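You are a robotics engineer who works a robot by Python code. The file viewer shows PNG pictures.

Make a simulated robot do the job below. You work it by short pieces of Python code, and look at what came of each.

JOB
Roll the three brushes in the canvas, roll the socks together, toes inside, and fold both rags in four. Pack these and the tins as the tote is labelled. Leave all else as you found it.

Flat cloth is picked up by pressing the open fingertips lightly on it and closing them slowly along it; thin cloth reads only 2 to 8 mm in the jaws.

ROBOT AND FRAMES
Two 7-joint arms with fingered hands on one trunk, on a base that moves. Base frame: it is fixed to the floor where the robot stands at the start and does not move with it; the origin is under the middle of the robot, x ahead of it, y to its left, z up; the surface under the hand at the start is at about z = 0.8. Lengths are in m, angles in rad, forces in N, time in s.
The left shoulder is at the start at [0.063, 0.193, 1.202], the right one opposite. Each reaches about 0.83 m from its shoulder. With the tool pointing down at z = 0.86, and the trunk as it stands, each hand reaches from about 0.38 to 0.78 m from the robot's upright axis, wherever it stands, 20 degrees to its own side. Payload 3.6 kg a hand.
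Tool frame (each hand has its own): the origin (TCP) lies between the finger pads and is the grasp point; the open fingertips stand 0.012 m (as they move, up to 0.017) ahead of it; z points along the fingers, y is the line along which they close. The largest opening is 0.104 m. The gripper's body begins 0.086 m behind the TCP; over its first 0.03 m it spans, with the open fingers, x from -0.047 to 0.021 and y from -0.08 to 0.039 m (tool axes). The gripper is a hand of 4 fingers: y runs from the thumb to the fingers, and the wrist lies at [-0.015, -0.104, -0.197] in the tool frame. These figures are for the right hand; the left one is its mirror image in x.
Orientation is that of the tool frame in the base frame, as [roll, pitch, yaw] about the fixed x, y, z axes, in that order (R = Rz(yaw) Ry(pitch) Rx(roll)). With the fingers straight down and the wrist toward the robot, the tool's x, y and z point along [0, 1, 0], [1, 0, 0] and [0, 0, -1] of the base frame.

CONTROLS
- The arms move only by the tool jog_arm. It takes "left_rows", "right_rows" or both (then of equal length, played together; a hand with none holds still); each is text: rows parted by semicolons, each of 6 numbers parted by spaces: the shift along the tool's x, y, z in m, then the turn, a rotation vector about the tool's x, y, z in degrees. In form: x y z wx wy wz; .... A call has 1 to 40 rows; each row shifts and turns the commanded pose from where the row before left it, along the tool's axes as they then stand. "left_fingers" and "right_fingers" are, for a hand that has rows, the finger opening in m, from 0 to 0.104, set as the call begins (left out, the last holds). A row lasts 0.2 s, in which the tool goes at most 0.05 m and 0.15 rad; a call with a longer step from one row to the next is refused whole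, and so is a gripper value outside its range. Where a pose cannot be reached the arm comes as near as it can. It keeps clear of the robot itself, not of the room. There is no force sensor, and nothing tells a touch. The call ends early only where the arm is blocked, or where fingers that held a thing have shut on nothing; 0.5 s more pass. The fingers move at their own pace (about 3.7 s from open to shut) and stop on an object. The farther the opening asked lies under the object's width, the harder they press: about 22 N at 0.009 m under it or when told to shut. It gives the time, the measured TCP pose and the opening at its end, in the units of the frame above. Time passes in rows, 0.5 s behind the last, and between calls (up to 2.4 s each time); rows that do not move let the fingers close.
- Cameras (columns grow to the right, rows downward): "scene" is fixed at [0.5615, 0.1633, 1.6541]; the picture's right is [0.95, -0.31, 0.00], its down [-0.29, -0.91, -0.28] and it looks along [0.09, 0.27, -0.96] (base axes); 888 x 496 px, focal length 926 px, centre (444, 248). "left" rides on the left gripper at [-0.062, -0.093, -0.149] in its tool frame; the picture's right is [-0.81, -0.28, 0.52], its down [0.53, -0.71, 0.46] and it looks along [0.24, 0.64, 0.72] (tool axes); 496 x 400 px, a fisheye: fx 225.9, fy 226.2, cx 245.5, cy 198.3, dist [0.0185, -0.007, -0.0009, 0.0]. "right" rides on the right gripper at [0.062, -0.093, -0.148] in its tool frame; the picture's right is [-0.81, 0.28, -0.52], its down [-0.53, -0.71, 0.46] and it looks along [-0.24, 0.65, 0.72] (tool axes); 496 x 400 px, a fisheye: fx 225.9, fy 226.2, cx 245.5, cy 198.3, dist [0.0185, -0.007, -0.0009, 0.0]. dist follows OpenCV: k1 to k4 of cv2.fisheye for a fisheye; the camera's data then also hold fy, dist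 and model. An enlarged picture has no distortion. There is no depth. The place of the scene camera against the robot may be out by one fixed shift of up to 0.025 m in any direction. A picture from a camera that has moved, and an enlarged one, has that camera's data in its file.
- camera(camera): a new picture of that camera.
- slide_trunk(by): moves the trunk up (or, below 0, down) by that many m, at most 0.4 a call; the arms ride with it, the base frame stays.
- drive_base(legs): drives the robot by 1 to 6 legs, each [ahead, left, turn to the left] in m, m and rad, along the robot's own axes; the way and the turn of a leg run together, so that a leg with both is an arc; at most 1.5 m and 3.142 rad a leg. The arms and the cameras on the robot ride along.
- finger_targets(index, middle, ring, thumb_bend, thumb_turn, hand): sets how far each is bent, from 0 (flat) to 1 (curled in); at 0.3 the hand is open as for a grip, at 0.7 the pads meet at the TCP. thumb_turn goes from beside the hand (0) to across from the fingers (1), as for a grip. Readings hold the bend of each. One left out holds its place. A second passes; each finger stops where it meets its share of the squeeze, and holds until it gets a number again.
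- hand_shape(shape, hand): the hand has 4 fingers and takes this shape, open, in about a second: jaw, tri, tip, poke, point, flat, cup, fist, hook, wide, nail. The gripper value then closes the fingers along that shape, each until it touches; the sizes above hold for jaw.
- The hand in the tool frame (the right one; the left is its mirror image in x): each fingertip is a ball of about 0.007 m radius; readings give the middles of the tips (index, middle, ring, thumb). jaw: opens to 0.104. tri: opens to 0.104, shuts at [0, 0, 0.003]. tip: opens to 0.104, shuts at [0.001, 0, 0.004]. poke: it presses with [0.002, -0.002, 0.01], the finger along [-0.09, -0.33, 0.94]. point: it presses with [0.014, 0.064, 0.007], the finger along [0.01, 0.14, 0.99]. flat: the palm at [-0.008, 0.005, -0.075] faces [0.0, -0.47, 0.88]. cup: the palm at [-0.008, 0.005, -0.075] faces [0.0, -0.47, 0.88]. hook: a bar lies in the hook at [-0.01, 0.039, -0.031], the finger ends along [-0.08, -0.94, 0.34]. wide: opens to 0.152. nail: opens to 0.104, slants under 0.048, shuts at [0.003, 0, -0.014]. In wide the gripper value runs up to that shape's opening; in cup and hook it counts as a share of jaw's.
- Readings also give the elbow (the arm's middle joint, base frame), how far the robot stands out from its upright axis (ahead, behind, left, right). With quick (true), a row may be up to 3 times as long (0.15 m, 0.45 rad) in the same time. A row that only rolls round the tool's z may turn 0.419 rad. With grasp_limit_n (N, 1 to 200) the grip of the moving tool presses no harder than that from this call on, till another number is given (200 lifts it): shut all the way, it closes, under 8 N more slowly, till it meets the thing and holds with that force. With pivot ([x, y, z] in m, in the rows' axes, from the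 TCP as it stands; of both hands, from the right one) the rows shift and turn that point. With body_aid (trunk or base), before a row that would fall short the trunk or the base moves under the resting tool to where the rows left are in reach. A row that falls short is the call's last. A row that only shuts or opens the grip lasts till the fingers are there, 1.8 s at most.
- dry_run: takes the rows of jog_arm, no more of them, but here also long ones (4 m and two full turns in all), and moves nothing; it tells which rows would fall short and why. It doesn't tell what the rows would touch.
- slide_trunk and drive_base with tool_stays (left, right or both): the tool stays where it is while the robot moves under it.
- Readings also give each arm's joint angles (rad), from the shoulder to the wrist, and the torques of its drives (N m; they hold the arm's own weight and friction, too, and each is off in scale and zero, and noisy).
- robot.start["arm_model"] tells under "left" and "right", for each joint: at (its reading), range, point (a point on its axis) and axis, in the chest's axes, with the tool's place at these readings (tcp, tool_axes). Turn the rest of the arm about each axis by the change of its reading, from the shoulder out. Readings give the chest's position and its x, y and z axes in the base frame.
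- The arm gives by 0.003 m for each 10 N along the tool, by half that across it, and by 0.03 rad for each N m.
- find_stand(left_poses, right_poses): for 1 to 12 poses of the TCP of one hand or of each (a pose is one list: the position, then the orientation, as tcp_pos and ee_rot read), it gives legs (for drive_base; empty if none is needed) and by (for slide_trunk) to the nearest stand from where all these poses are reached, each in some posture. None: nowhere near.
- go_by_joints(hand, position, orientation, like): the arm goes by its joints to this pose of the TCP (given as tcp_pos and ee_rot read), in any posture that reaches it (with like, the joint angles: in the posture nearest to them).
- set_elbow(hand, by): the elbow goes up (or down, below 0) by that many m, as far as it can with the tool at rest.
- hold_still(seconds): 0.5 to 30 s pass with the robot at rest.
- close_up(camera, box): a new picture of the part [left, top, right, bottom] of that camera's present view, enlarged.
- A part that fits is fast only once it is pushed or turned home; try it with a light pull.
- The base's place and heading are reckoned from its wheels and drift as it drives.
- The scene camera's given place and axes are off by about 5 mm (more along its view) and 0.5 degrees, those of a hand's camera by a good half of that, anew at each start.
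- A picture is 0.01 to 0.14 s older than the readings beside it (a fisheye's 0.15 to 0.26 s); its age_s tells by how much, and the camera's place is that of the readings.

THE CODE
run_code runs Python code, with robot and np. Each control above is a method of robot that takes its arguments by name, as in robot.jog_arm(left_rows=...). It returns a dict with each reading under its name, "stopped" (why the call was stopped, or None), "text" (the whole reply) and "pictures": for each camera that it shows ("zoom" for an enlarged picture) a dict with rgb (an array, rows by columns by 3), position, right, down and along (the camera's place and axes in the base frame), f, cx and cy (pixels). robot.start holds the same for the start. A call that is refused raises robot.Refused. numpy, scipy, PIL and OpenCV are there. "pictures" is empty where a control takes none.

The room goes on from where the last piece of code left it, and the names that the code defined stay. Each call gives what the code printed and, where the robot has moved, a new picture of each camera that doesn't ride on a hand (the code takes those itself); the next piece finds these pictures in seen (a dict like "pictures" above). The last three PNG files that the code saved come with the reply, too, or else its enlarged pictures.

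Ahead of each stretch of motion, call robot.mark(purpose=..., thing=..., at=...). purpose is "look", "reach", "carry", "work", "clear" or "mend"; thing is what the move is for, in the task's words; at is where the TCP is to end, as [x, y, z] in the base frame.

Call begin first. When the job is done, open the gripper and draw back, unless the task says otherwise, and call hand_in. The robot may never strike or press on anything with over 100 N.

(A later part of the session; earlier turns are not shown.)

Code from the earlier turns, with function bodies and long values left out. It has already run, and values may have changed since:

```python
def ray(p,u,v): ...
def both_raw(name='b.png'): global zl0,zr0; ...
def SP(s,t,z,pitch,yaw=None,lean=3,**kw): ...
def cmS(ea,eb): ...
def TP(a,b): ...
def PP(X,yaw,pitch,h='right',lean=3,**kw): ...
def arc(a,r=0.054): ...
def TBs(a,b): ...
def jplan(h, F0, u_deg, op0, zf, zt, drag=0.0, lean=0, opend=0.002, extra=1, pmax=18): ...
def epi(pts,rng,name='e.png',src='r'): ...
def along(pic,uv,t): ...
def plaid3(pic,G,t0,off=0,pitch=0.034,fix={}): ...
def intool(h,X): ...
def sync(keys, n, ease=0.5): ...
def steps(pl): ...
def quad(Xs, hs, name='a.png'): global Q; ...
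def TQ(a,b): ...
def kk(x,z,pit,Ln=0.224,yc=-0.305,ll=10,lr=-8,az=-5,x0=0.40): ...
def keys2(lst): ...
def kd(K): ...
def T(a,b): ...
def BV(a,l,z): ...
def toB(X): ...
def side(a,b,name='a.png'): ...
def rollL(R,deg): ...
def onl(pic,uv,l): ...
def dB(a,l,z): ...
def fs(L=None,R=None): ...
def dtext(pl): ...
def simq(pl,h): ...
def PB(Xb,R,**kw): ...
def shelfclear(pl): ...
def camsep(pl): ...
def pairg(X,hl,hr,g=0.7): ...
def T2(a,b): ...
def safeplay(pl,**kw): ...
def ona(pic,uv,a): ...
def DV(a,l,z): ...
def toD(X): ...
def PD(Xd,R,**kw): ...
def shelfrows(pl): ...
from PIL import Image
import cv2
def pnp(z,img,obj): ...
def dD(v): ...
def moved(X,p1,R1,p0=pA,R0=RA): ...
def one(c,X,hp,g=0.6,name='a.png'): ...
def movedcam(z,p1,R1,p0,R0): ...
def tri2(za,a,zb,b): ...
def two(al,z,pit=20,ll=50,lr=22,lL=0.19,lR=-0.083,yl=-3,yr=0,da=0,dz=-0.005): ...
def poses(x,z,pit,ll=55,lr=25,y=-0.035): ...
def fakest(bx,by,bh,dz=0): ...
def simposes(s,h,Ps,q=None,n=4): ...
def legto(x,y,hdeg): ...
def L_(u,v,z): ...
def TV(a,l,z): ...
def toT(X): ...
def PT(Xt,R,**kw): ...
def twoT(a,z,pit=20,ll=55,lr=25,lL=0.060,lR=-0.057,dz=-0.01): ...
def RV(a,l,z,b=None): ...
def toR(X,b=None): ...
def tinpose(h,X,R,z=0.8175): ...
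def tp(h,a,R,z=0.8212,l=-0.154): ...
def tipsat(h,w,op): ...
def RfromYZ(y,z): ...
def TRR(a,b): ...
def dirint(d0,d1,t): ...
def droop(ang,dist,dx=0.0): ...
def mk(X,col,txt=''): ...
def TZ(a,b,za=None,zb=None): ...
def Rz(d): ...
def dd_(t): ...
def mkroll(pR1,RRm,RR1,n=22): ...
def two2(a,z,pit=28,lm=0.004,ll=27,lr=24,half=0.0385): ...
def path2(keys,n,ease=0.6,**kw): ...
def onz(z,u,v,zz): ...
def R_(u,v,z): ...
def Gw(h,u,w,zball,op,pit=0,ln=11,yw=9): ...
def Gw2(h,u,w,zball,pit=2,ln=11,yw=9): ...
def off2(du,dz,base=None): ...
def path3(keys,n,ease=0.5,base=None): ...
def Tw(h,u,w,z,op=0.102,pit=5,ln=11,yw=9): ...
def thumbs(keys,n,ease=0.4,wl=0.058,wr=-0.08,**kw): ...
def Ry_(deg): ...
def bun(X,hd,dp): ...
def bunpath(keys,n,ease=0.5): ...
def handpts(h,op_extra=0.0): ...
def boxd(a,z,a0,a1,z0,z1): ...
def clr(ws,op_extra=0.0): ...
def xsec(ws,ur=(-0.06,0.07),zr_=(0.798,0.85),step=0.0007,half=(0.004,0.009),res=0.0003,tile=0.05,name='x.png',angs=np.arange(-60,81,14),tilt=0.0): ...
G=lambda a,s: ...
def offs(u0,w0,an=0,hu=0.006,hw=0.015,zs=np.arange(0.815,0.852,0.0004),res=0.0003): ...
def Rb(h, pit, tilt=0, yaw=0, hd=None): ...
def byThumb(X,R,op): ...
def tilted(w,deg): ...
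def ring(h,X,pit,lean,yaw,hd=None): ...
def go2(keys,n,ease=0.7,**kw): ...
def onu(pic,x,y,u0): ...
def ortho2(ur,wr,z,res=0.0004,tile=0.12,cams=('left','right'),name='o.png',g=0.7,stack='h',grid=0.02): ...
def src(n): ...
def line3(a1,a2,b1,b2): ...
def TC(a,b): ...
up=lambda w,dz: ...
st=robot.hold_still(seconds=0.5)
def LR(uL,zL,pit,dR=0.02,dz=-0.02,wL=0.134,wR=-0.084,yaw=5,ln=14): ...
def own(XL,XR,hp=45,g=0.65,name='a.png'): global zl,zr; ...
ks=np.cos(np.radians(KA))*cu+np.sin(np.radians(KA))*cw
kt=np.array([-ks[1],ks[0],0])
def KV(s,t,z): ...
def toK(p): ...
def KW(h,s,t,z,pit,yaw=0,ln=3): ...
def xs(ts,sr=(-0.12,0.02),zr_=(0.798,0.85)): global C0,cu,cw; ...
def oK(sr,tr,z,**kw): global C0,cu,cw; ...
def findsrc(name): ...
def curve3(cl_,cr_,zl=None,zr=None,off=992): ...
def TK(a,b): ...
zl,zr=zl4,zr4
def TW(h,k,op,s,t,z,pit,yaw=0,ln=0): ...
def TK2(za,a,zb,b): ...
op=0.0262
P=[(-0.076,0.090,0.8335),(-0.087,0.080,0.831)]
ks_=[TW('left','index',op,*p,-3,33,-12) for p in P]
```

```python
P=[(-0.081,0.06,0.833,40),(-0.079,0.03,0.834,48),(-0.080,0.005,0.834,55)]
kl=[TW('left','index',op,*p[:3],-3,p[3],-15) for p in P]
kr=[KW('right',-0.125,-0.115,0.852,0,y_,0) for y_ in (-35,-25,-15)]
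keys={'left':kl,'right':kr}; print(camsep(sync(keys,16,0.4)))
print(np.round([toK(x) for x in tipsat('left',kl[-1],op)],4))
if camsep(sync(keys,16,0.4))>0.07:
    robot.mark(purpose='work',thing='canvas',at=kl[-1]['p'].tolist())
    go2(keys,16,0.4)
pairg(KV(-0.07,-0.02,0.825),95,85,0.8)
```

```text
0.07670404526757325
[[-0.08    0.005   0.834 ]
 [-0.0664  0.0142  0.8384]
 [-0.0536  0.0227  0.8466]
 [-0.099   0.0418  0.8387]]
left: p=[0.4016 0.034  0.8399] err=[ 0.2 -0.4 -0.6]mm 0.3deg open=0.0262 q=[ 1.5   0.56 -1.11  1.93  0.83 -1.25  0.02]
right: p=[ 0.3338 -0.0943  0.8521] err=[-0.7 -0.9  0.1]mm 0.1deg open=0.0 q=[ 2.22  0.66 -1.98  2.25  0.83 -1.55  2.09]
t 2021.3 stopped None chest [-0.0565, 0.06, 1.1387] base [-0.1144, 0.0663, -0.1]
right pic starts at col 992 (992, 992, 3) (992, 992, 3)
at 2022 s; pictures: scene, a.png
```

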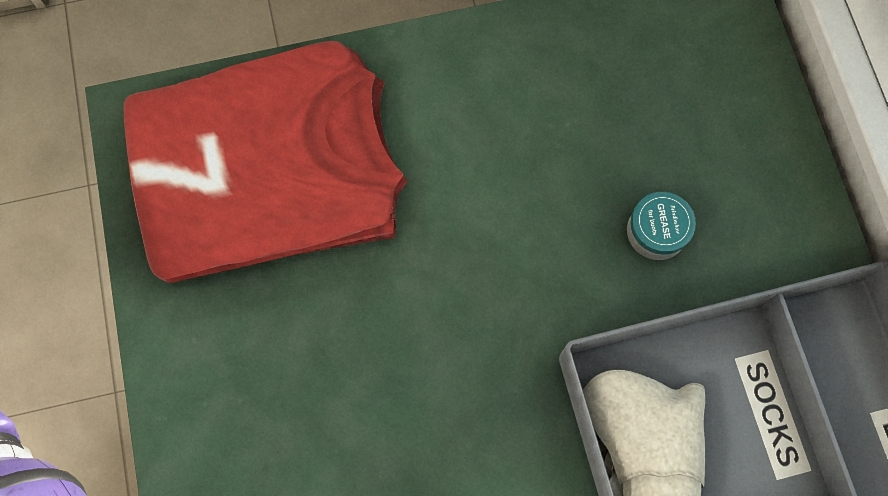

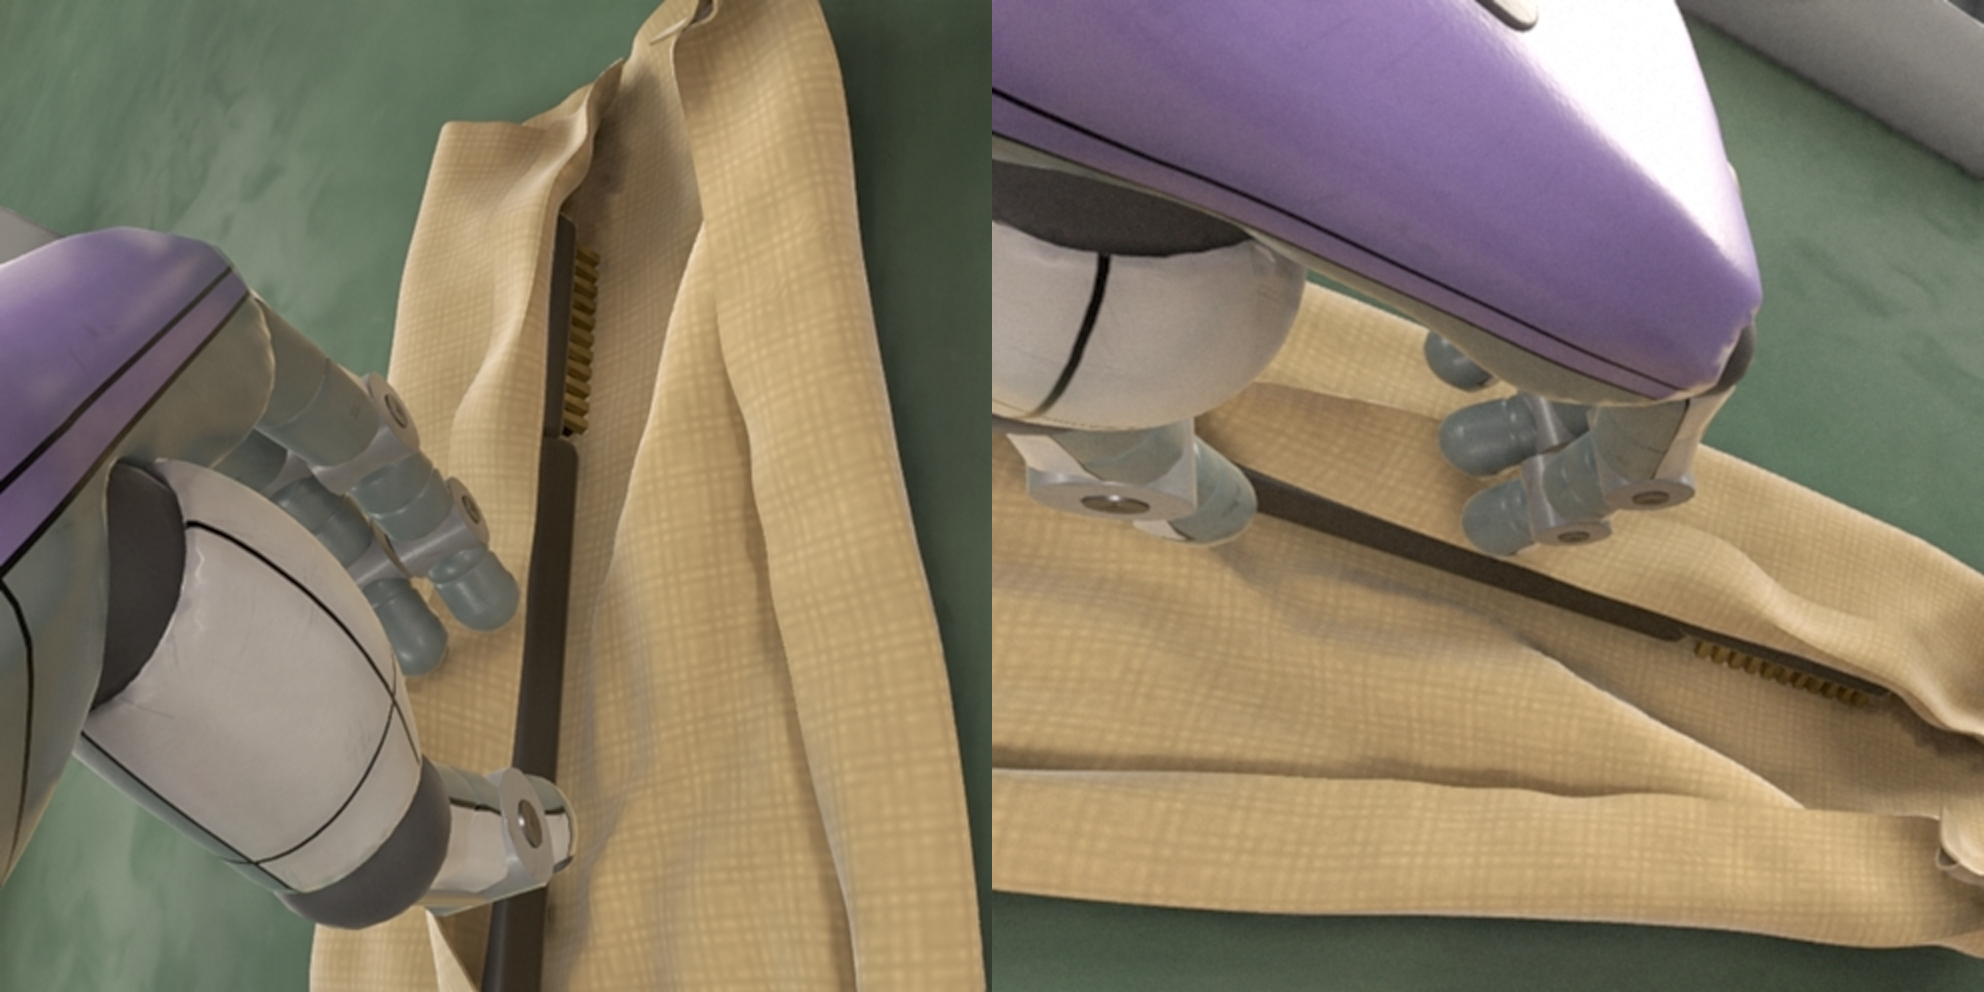

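```python
both_raw()
zl7,zr7=zl,zr
pairg(KV(-0.075,0.055,0.825),75,60,0.8)
```

```text
right pic starts at col 992 (992, 992, 3) (992, 992, 3)
at 2022 s; pictures: b.png, a.png
```

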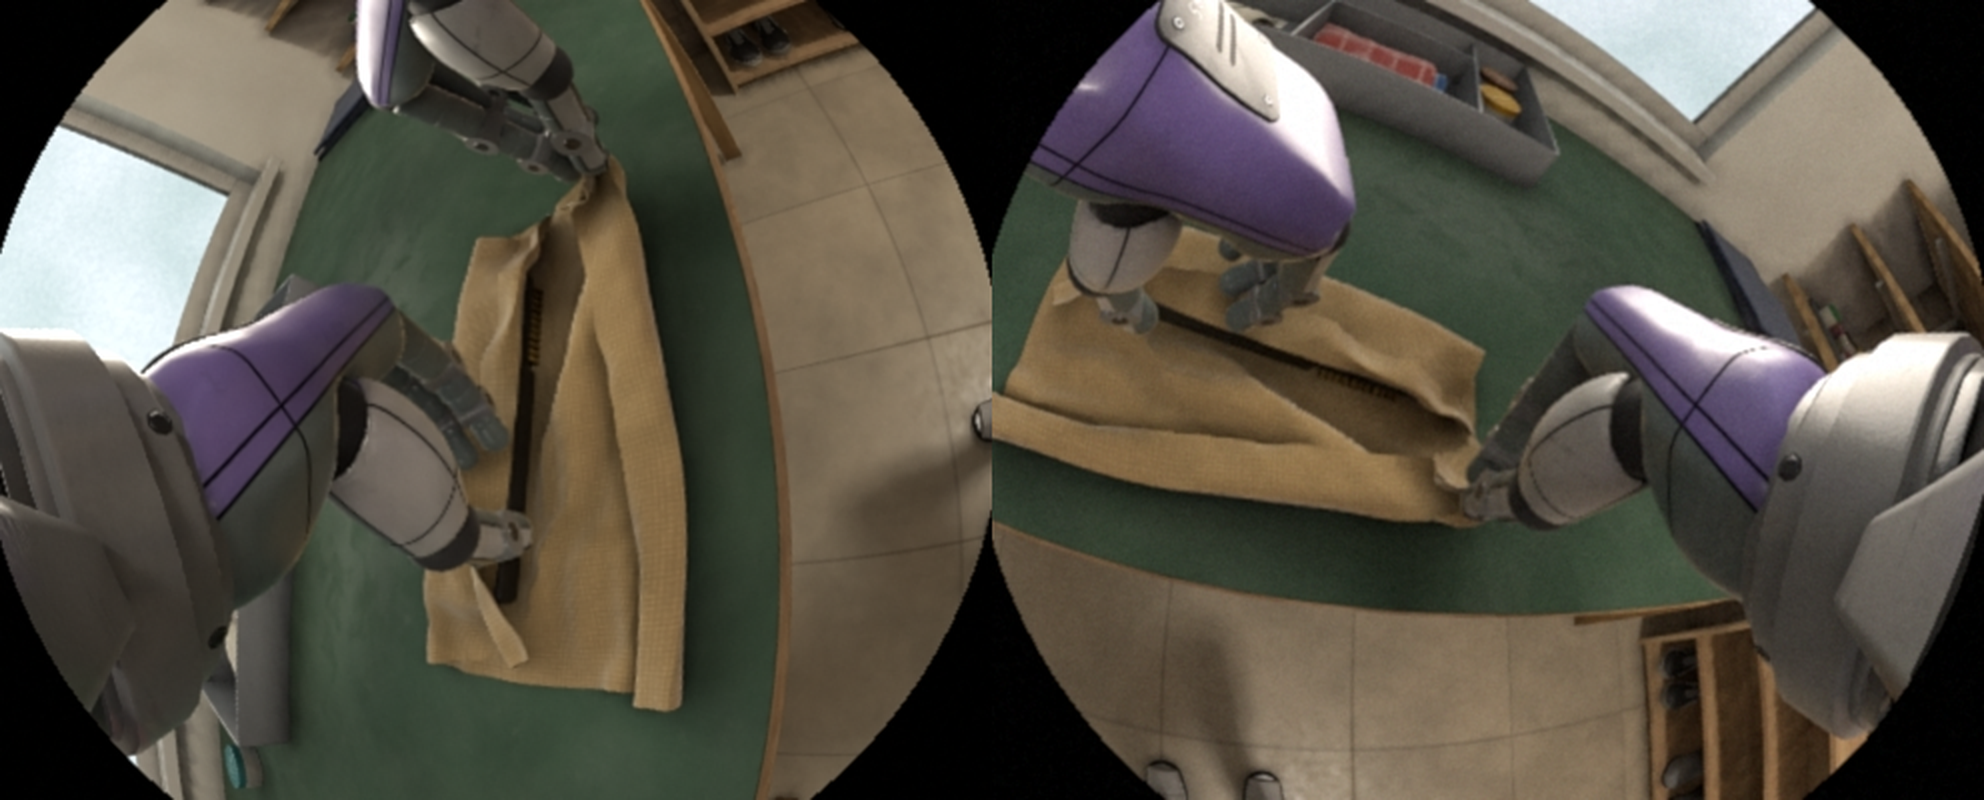

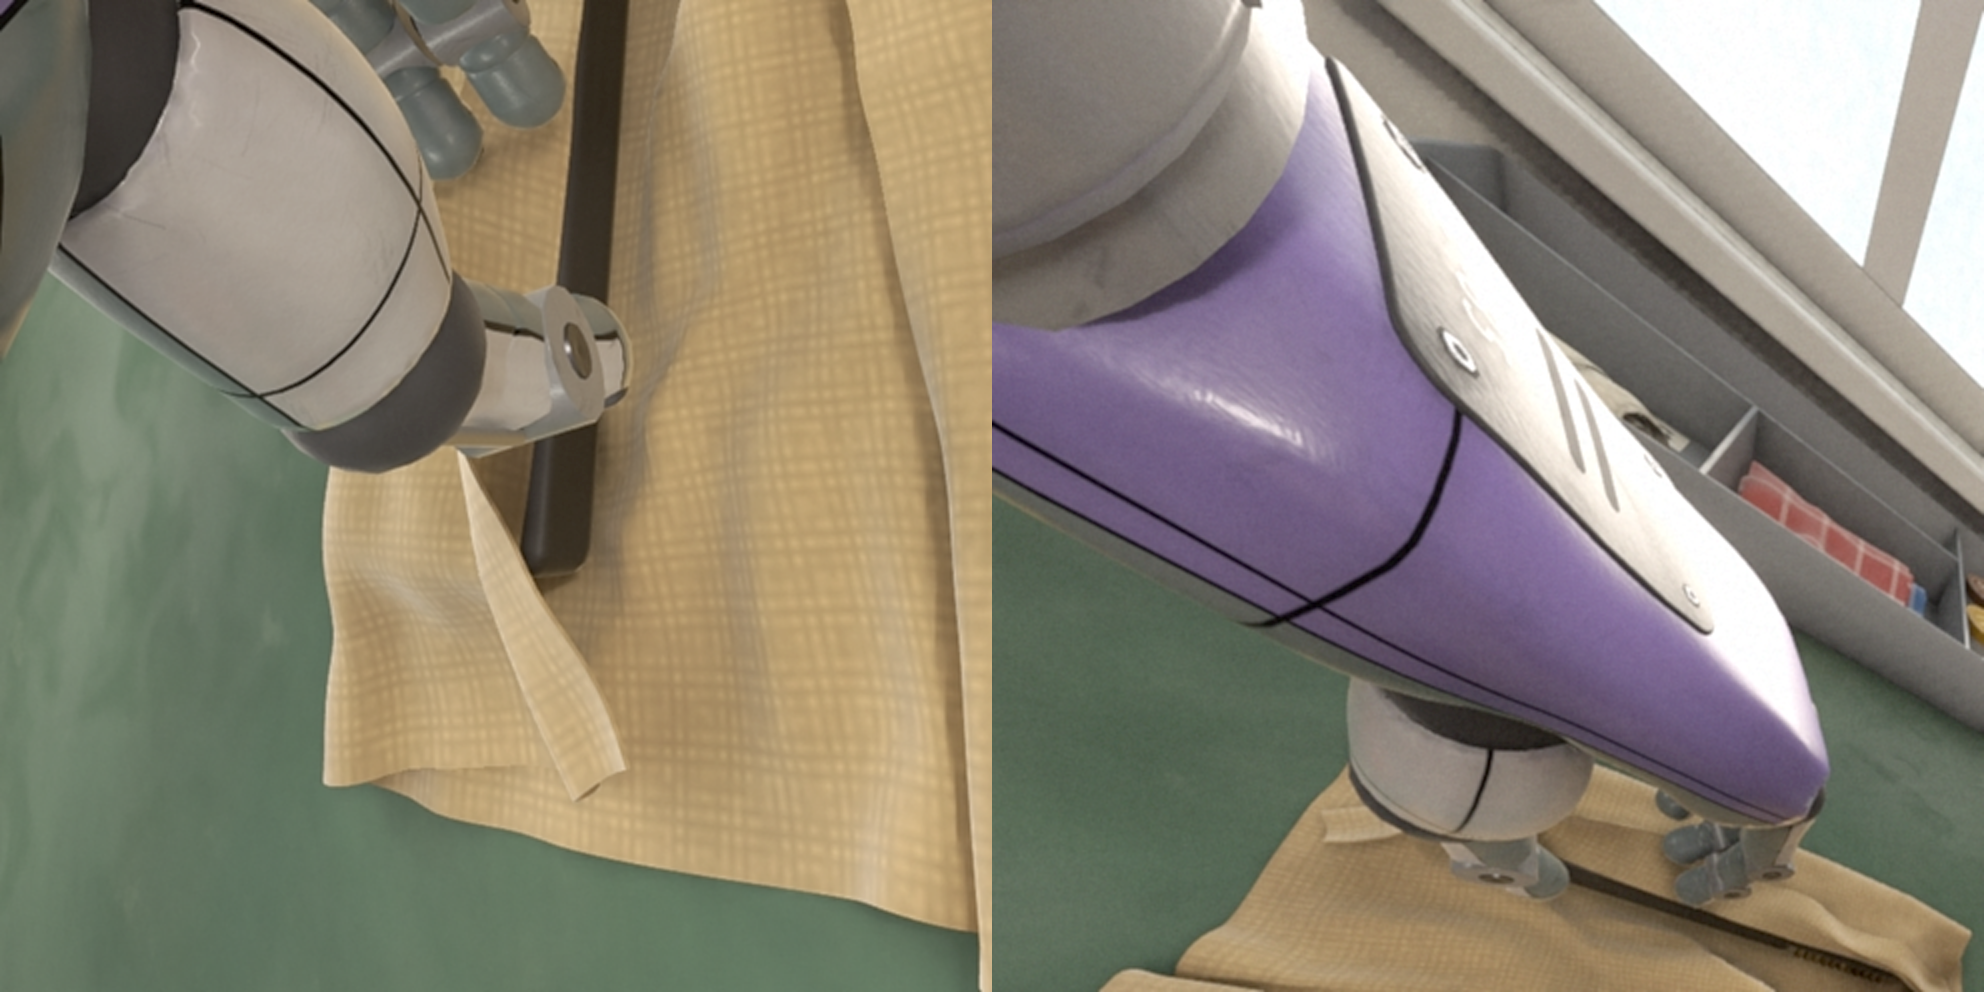

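```python
def rK(z,u,v,off=0):
    d=ray(z,(u-off)/2,v/2); c=toK(np.array(z['position'])); return c,np.array([d@ks,d@kt,d[2]])
def atz(z,u,v,h,off=0):
    c,d=rK(z,u,v,off); return c+d*(h-c[2])/d[2]
pairg(KV(-0.065,0.0,0.828),62,52,0.85); 
a=np.array(Image.open('a.png')).astype(float); g=a.mean(-1); hp_=g-cv2.GaussianBlur(g,(0,0),25); Image.fromarray(np.clip(a+1.0*hp_[...,None],0,255).astype(np.uint8)).save('a.png')
print('fold (z=.821)',[np.round(atz(zr7,u,v,0.821,992),4).tolist() for u,v in [(1260,475),(1350,505),(1450,540),(1600,590),(1700,625)]])
print('fold left view',[np.round(atz(zl7,u,v,0.821),4).tolist() for u,v in [(515,750),(525,620),(538,480),(548,380)]])
for u,v in [(1215,412),(1260,383),(1330,392),(1400,410),(1440,420),(1680,530),(1720,540),(1760,575)]:
    c,d=rK(zr7,u,v,992); print((u,v),[np.round(c+d*(h-c[2])/d[2],4).tolist() for h in (0.826,0.832,0.838,0.844)])
```

```text
right pic starts at col 992 (992, 992, 3) (992, 992, 3)
fold (z=.821) [[-0.079, 0.0447, 0.821], [-0.0784, 0.03, 0.821], [-0.0781, 0.0121, 0.821], [-0.077, -0.0175, 0.821], [-0.0766, -0.0396, 0.821]]
fold left view [[-0.0796, 0.0301, 0.821], [-0.0784, 0.0049, 0.821], [-0.0777, -0.0243, 0.821], [-0.0773, -0.0466, 0.821]]
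(1215, 412) [[-0.0723, 0.0544, 0.826], [-0.0766, 0.0516, 0.832], [-0.0809, 0.0488, 0.838], [-0.0852, 0.046, 0.844]]
(1260, 383) [[-0.0618, 0.0521, 0.826], [-0.0665, 0.0494, 0.832], [-0.0712, 0.0467, 0.838], [-0.0758, 0.044, 0.844]]
(1330, 392) [[-0.0573, 0.0422, 0.826], [-0.0622, 0.0399, 0.832], [-0.067, 0.0375, 0.838], [-0.0718, 0.0351, 0.844]]
(1400, 410) [[-0.0548, 0.0307, 0.826], [-0.0597, 0.0287, 0.832], [-0.0646, 0.0267, 0.838], [-0.0695, 0.0248, 0.844]]
(1440, 420) [[-0.0531, 0.0238, 0.826], [-0.0581, 0.0221, 0.832], [-0.0631, 0.0203, 0.838], [-0.068, 0.0185, 0.844]]
(1680, 530) [[-0.0565, -0.0282, 0.826], [-0.0613, -0.0282, 0.832], [-0.0661, -0.0282, 0.838], [-0.071, -0.0282, 0.844]]
(1720, 540) [[-0.0547, -0.0373, 0.826], [-0.0596, -0.037, 0.832], [-0.0645, -0.0367, 0.838], [-0.0694, -0.0364, 0.844]]
(1760, 575) [[-0.0601, -0.0485, 0.826], [-0.0648, -0.0478, 0.832], [-0.0696, -0.0472, 0.838], [-0.0743, -0.0465, 0.844]]
at 2022 s; pictures: a.png
```

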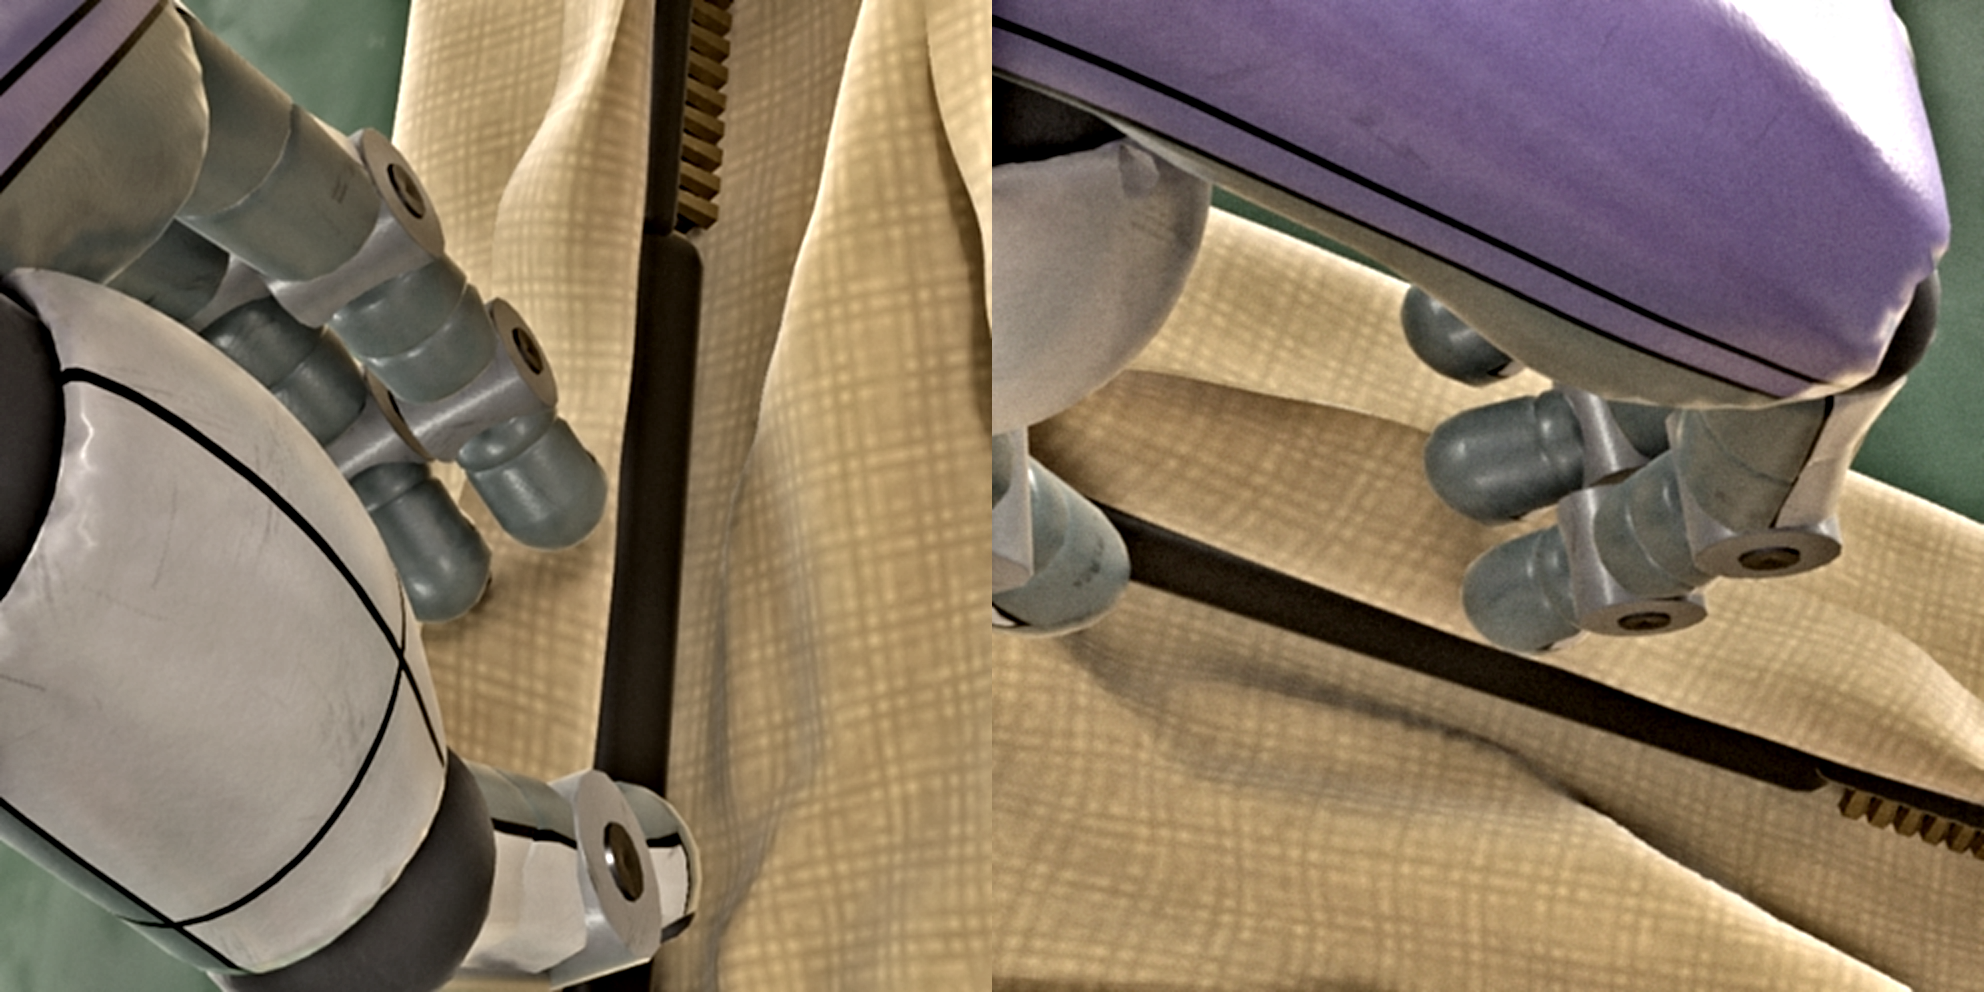

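```python
P=[(-0.078,0.008,0.850,55),(-0.058,0.022,0.853,52),(-0.046,0.028,0.842,50),(-0.046,0.026,0.8325,50),(-0.056,0.018,0.8318,52),(-0.068,0.006,0.833,54),(-0.080,-0.004,0.833,56),(-0.092,-0.010,0.828,58)]
kl=[TW('left','index',op,*p[:3],-3,p[3],-15) for p in P]
kr=[KW('right',-0.125-0.01*i/8,-0.115-0.005*i/8,0.852,0,-15+15*i/8,0) for i in range(1,9)]
keys={'left':kl,'right':kr}; print(camsep(sync(keys,28,0.3)))
if camsep(sync(keys,28,0.3))>0.07:
    robot.mark(purpose='work',thing='canvas',at=kl[-1]['p'].tolist())
    go2(keys,28,0.3)
both_raw(); pairg(KV(-0.07,-0.04,0.825),80,75,0.8)
```

```text
0.0756569314873106
left: p=[0.3885 0.0224 0.8348] err=[ 1.  -0.2  0.3]mm 0.1deg open=0.0262 q=[ 1.49  0.55 -1.13  1.95  0.83 -1.24  0.  ]
right: p=[ 0.3231 -0.0959  0.8519] err=[-0.6  0.2 -0.1]mm 0.2deg open=0.0 q=[ 2.25  0.77 -2.04  2.33  0.73 -1.38  1.87]
t 2027.5 stopped None chest [-0.0566, 0.06, 1.1392] base [-0.1144, 0.0663, -0.1]
right pic starts at col 992 (992, 992, 3) (992, 992, 3)
at 2028 s; pictures: scene, b.png, a.png
```

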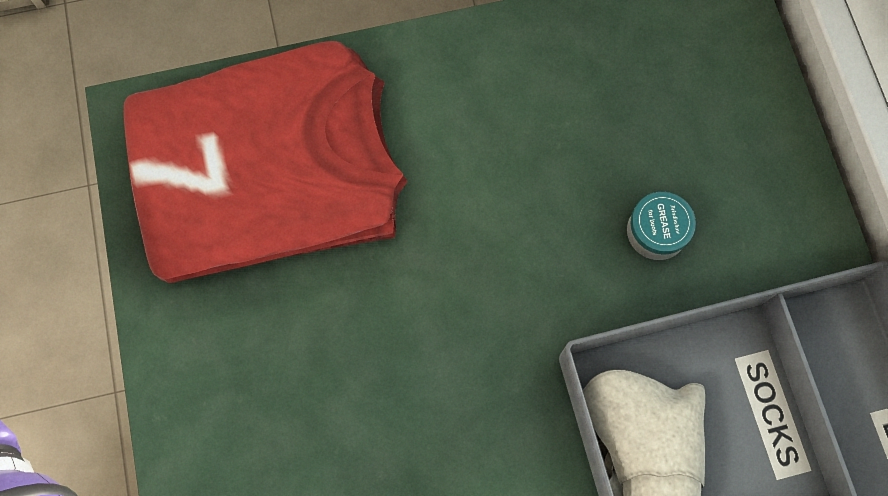

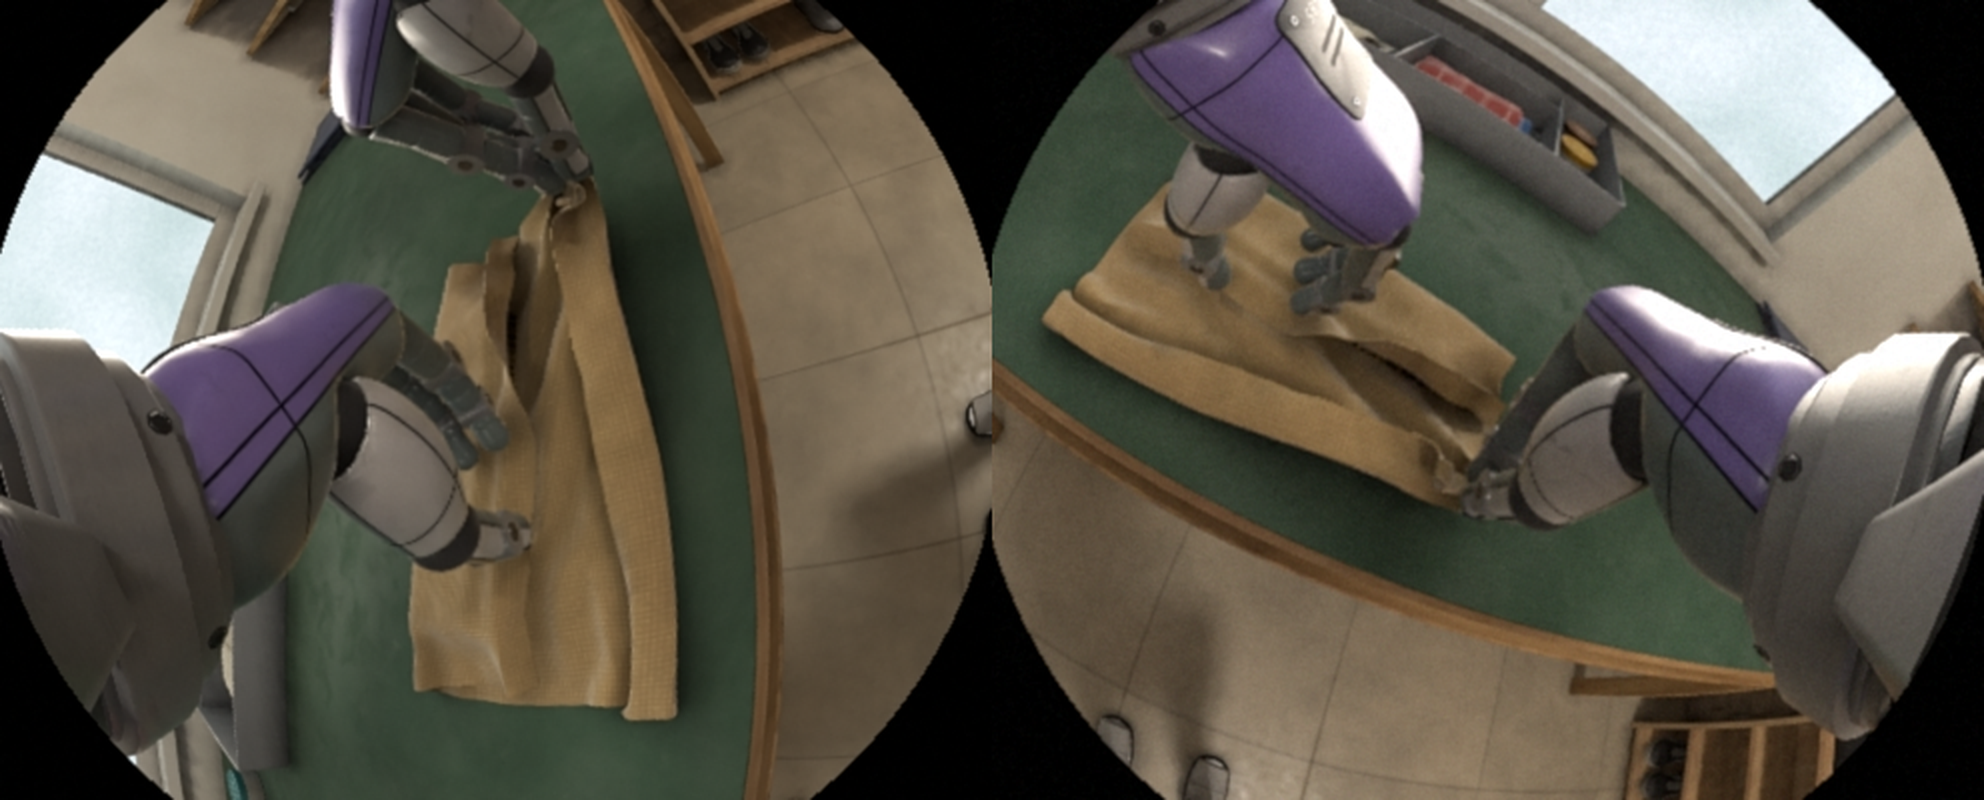

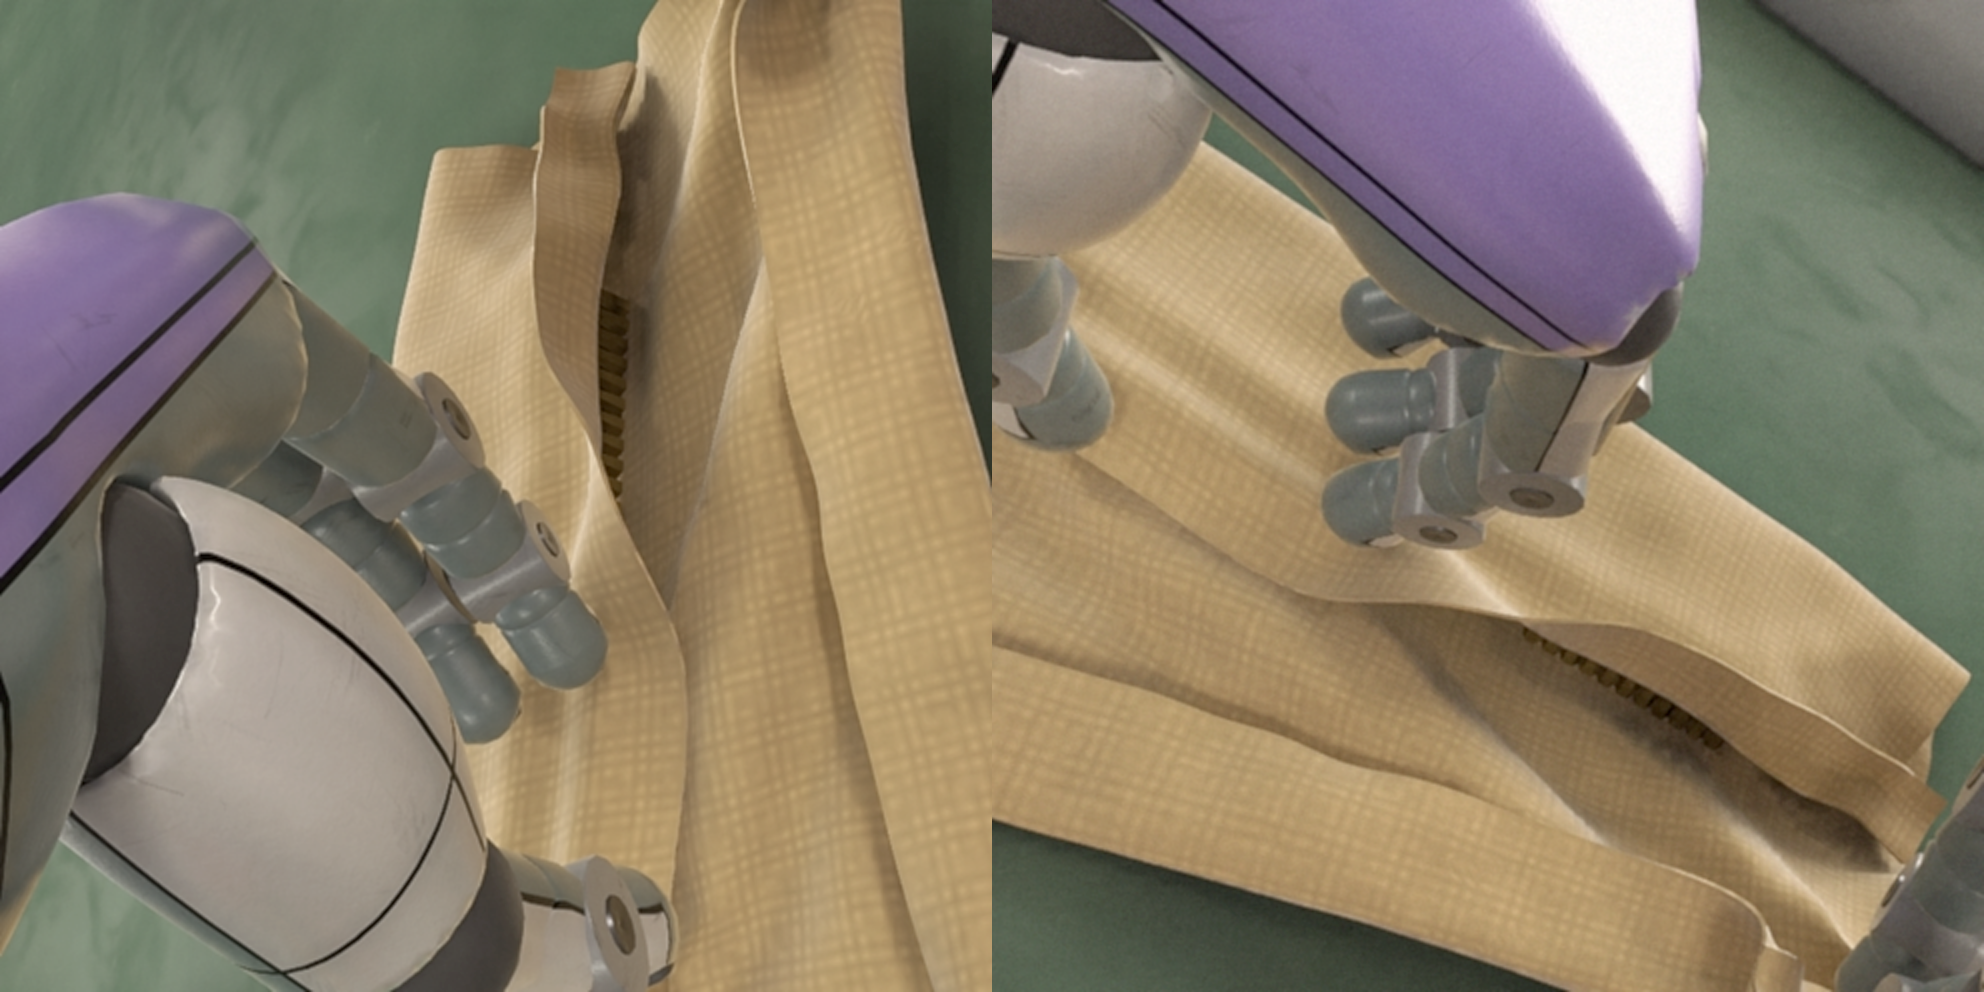

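```python
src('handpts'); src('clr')
from scipy.spatial import cKDTree
P=[(-0.080,-0.012,0.835,56),(-0.066,-0.022,0.838,54),(-0.063,-0.040,0.838,52),(-0.077,-0.052,0.838,52),(-0.093,-0.057,0.831,52)]
kl=[TW('left','index',op,*p[:3],-3,p[3],-13) for p in P]
kr=[KW('right',-0.135-0.005*i/5,-0.12,0.852,0,5*i/5,min(28,9*i)) for i in range(1,6)]
keys={'left':kl,'right':kr}; pl=sync(keys,20,0.3); print(camsep(pl),dtext(pl))
print(np.round(simposes(st,'right',[(w['p'],w['R']) for w in kr]),2))
```

```text
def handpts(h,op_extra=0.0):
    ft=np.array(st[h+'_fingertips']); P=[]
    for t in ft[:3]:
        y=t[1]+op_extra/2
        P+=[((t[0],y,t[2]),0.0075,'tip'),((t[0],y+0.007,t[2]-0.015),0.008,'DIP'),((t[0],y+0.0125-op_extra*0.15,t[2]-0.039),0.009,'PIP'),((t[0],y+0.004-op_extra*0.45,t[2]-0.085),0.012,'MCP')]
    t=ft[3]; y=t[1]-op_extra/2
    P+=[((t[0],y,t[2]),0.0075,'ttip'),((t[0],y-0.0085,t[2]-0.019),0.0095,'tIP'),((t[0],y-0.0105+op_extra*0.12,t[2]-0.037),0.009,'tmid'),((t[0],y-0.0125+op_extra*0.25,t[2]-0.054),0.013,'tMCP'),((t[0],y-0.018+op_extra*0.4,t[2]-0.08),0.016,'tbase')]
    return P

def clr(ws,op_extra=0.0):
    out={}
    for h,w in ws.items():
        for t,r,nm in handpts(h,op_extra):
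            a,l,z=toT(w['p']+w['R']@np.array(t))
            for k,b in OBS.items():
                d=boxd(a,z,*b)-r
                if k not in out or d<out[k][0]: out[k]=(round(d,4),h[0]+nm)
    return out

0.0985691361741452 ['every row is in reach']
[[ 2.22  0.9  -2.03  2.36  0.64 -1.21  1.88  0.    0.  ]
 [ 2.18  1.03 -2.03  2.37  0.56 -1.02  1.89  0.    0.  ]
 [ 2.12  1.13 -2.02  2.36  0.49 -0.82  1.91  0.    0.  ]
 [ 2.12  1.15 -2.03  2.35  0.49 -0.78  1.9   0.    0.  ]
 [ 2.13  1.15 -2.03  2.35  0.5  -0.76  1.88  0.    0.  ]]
at 2028 s; pictures: scene
```

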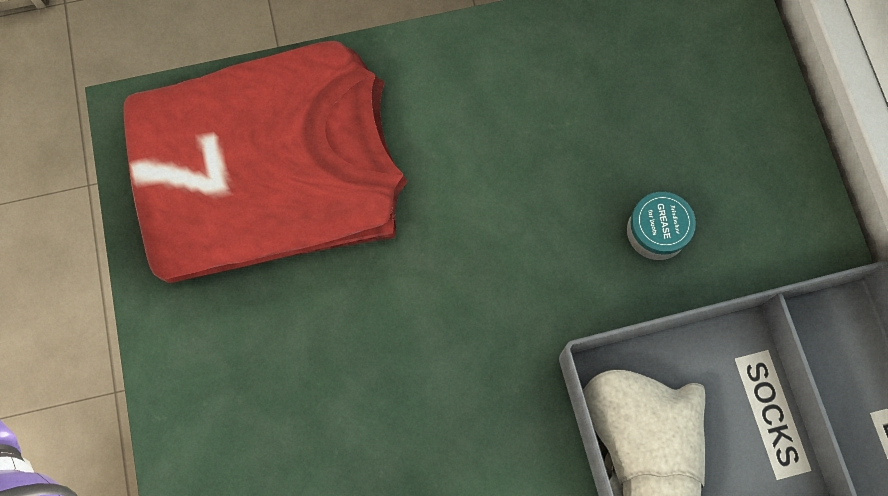

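```python
def hh(pl):
    HL=handpts('left'); HR=handpts('right'); m=9
    for (p,R),(q,S) in zip(pl['left'],pl['right']):
        for a,ra,_ in HL:
            for b,rb,_ in HR:
                m=min(m,np.linalg.norm(p+R@np.array(a)-q-S@np.array(b))-ra-rb)
    return m
print(hh(pl))
if hh(pl)>0.025:
    robot.mark(purpose='work',thing='canvas',at=kl[-1]['p'].tolist())
    go2(keys,20,0.3)
both_raw(); pairg(KV(-0.08,-0.07,0.825),80,75,0.8)
```

```text
0.043766095312795024
left: p=[ 0.3754 -0.0234  0.8373] err=[ 1.1 -0.1 -0. ]mm 0.1deg open=0.0262 q=[ 1.51  0.4  -1.17  1.9   0.73 -1.33  0.2 ]
right: p=[ 0.3183 -0.0956  0.8519] err=[-0.5 -0.6 -0.1]mm 0.1deg open=0.0 q=[ 2.11  1.16 -2.02  2.35  0.5  -0.76  1.87]
t 2031.9 stopped None chest [-0.0566, 0.06, 1.1395] base [-0.1144, 0.0663, -0.1]
right pic starts at col 992 (992, 992, 3) (992, 992, 3)
at 2032 s; pictures: scene, b.png, a.png
```

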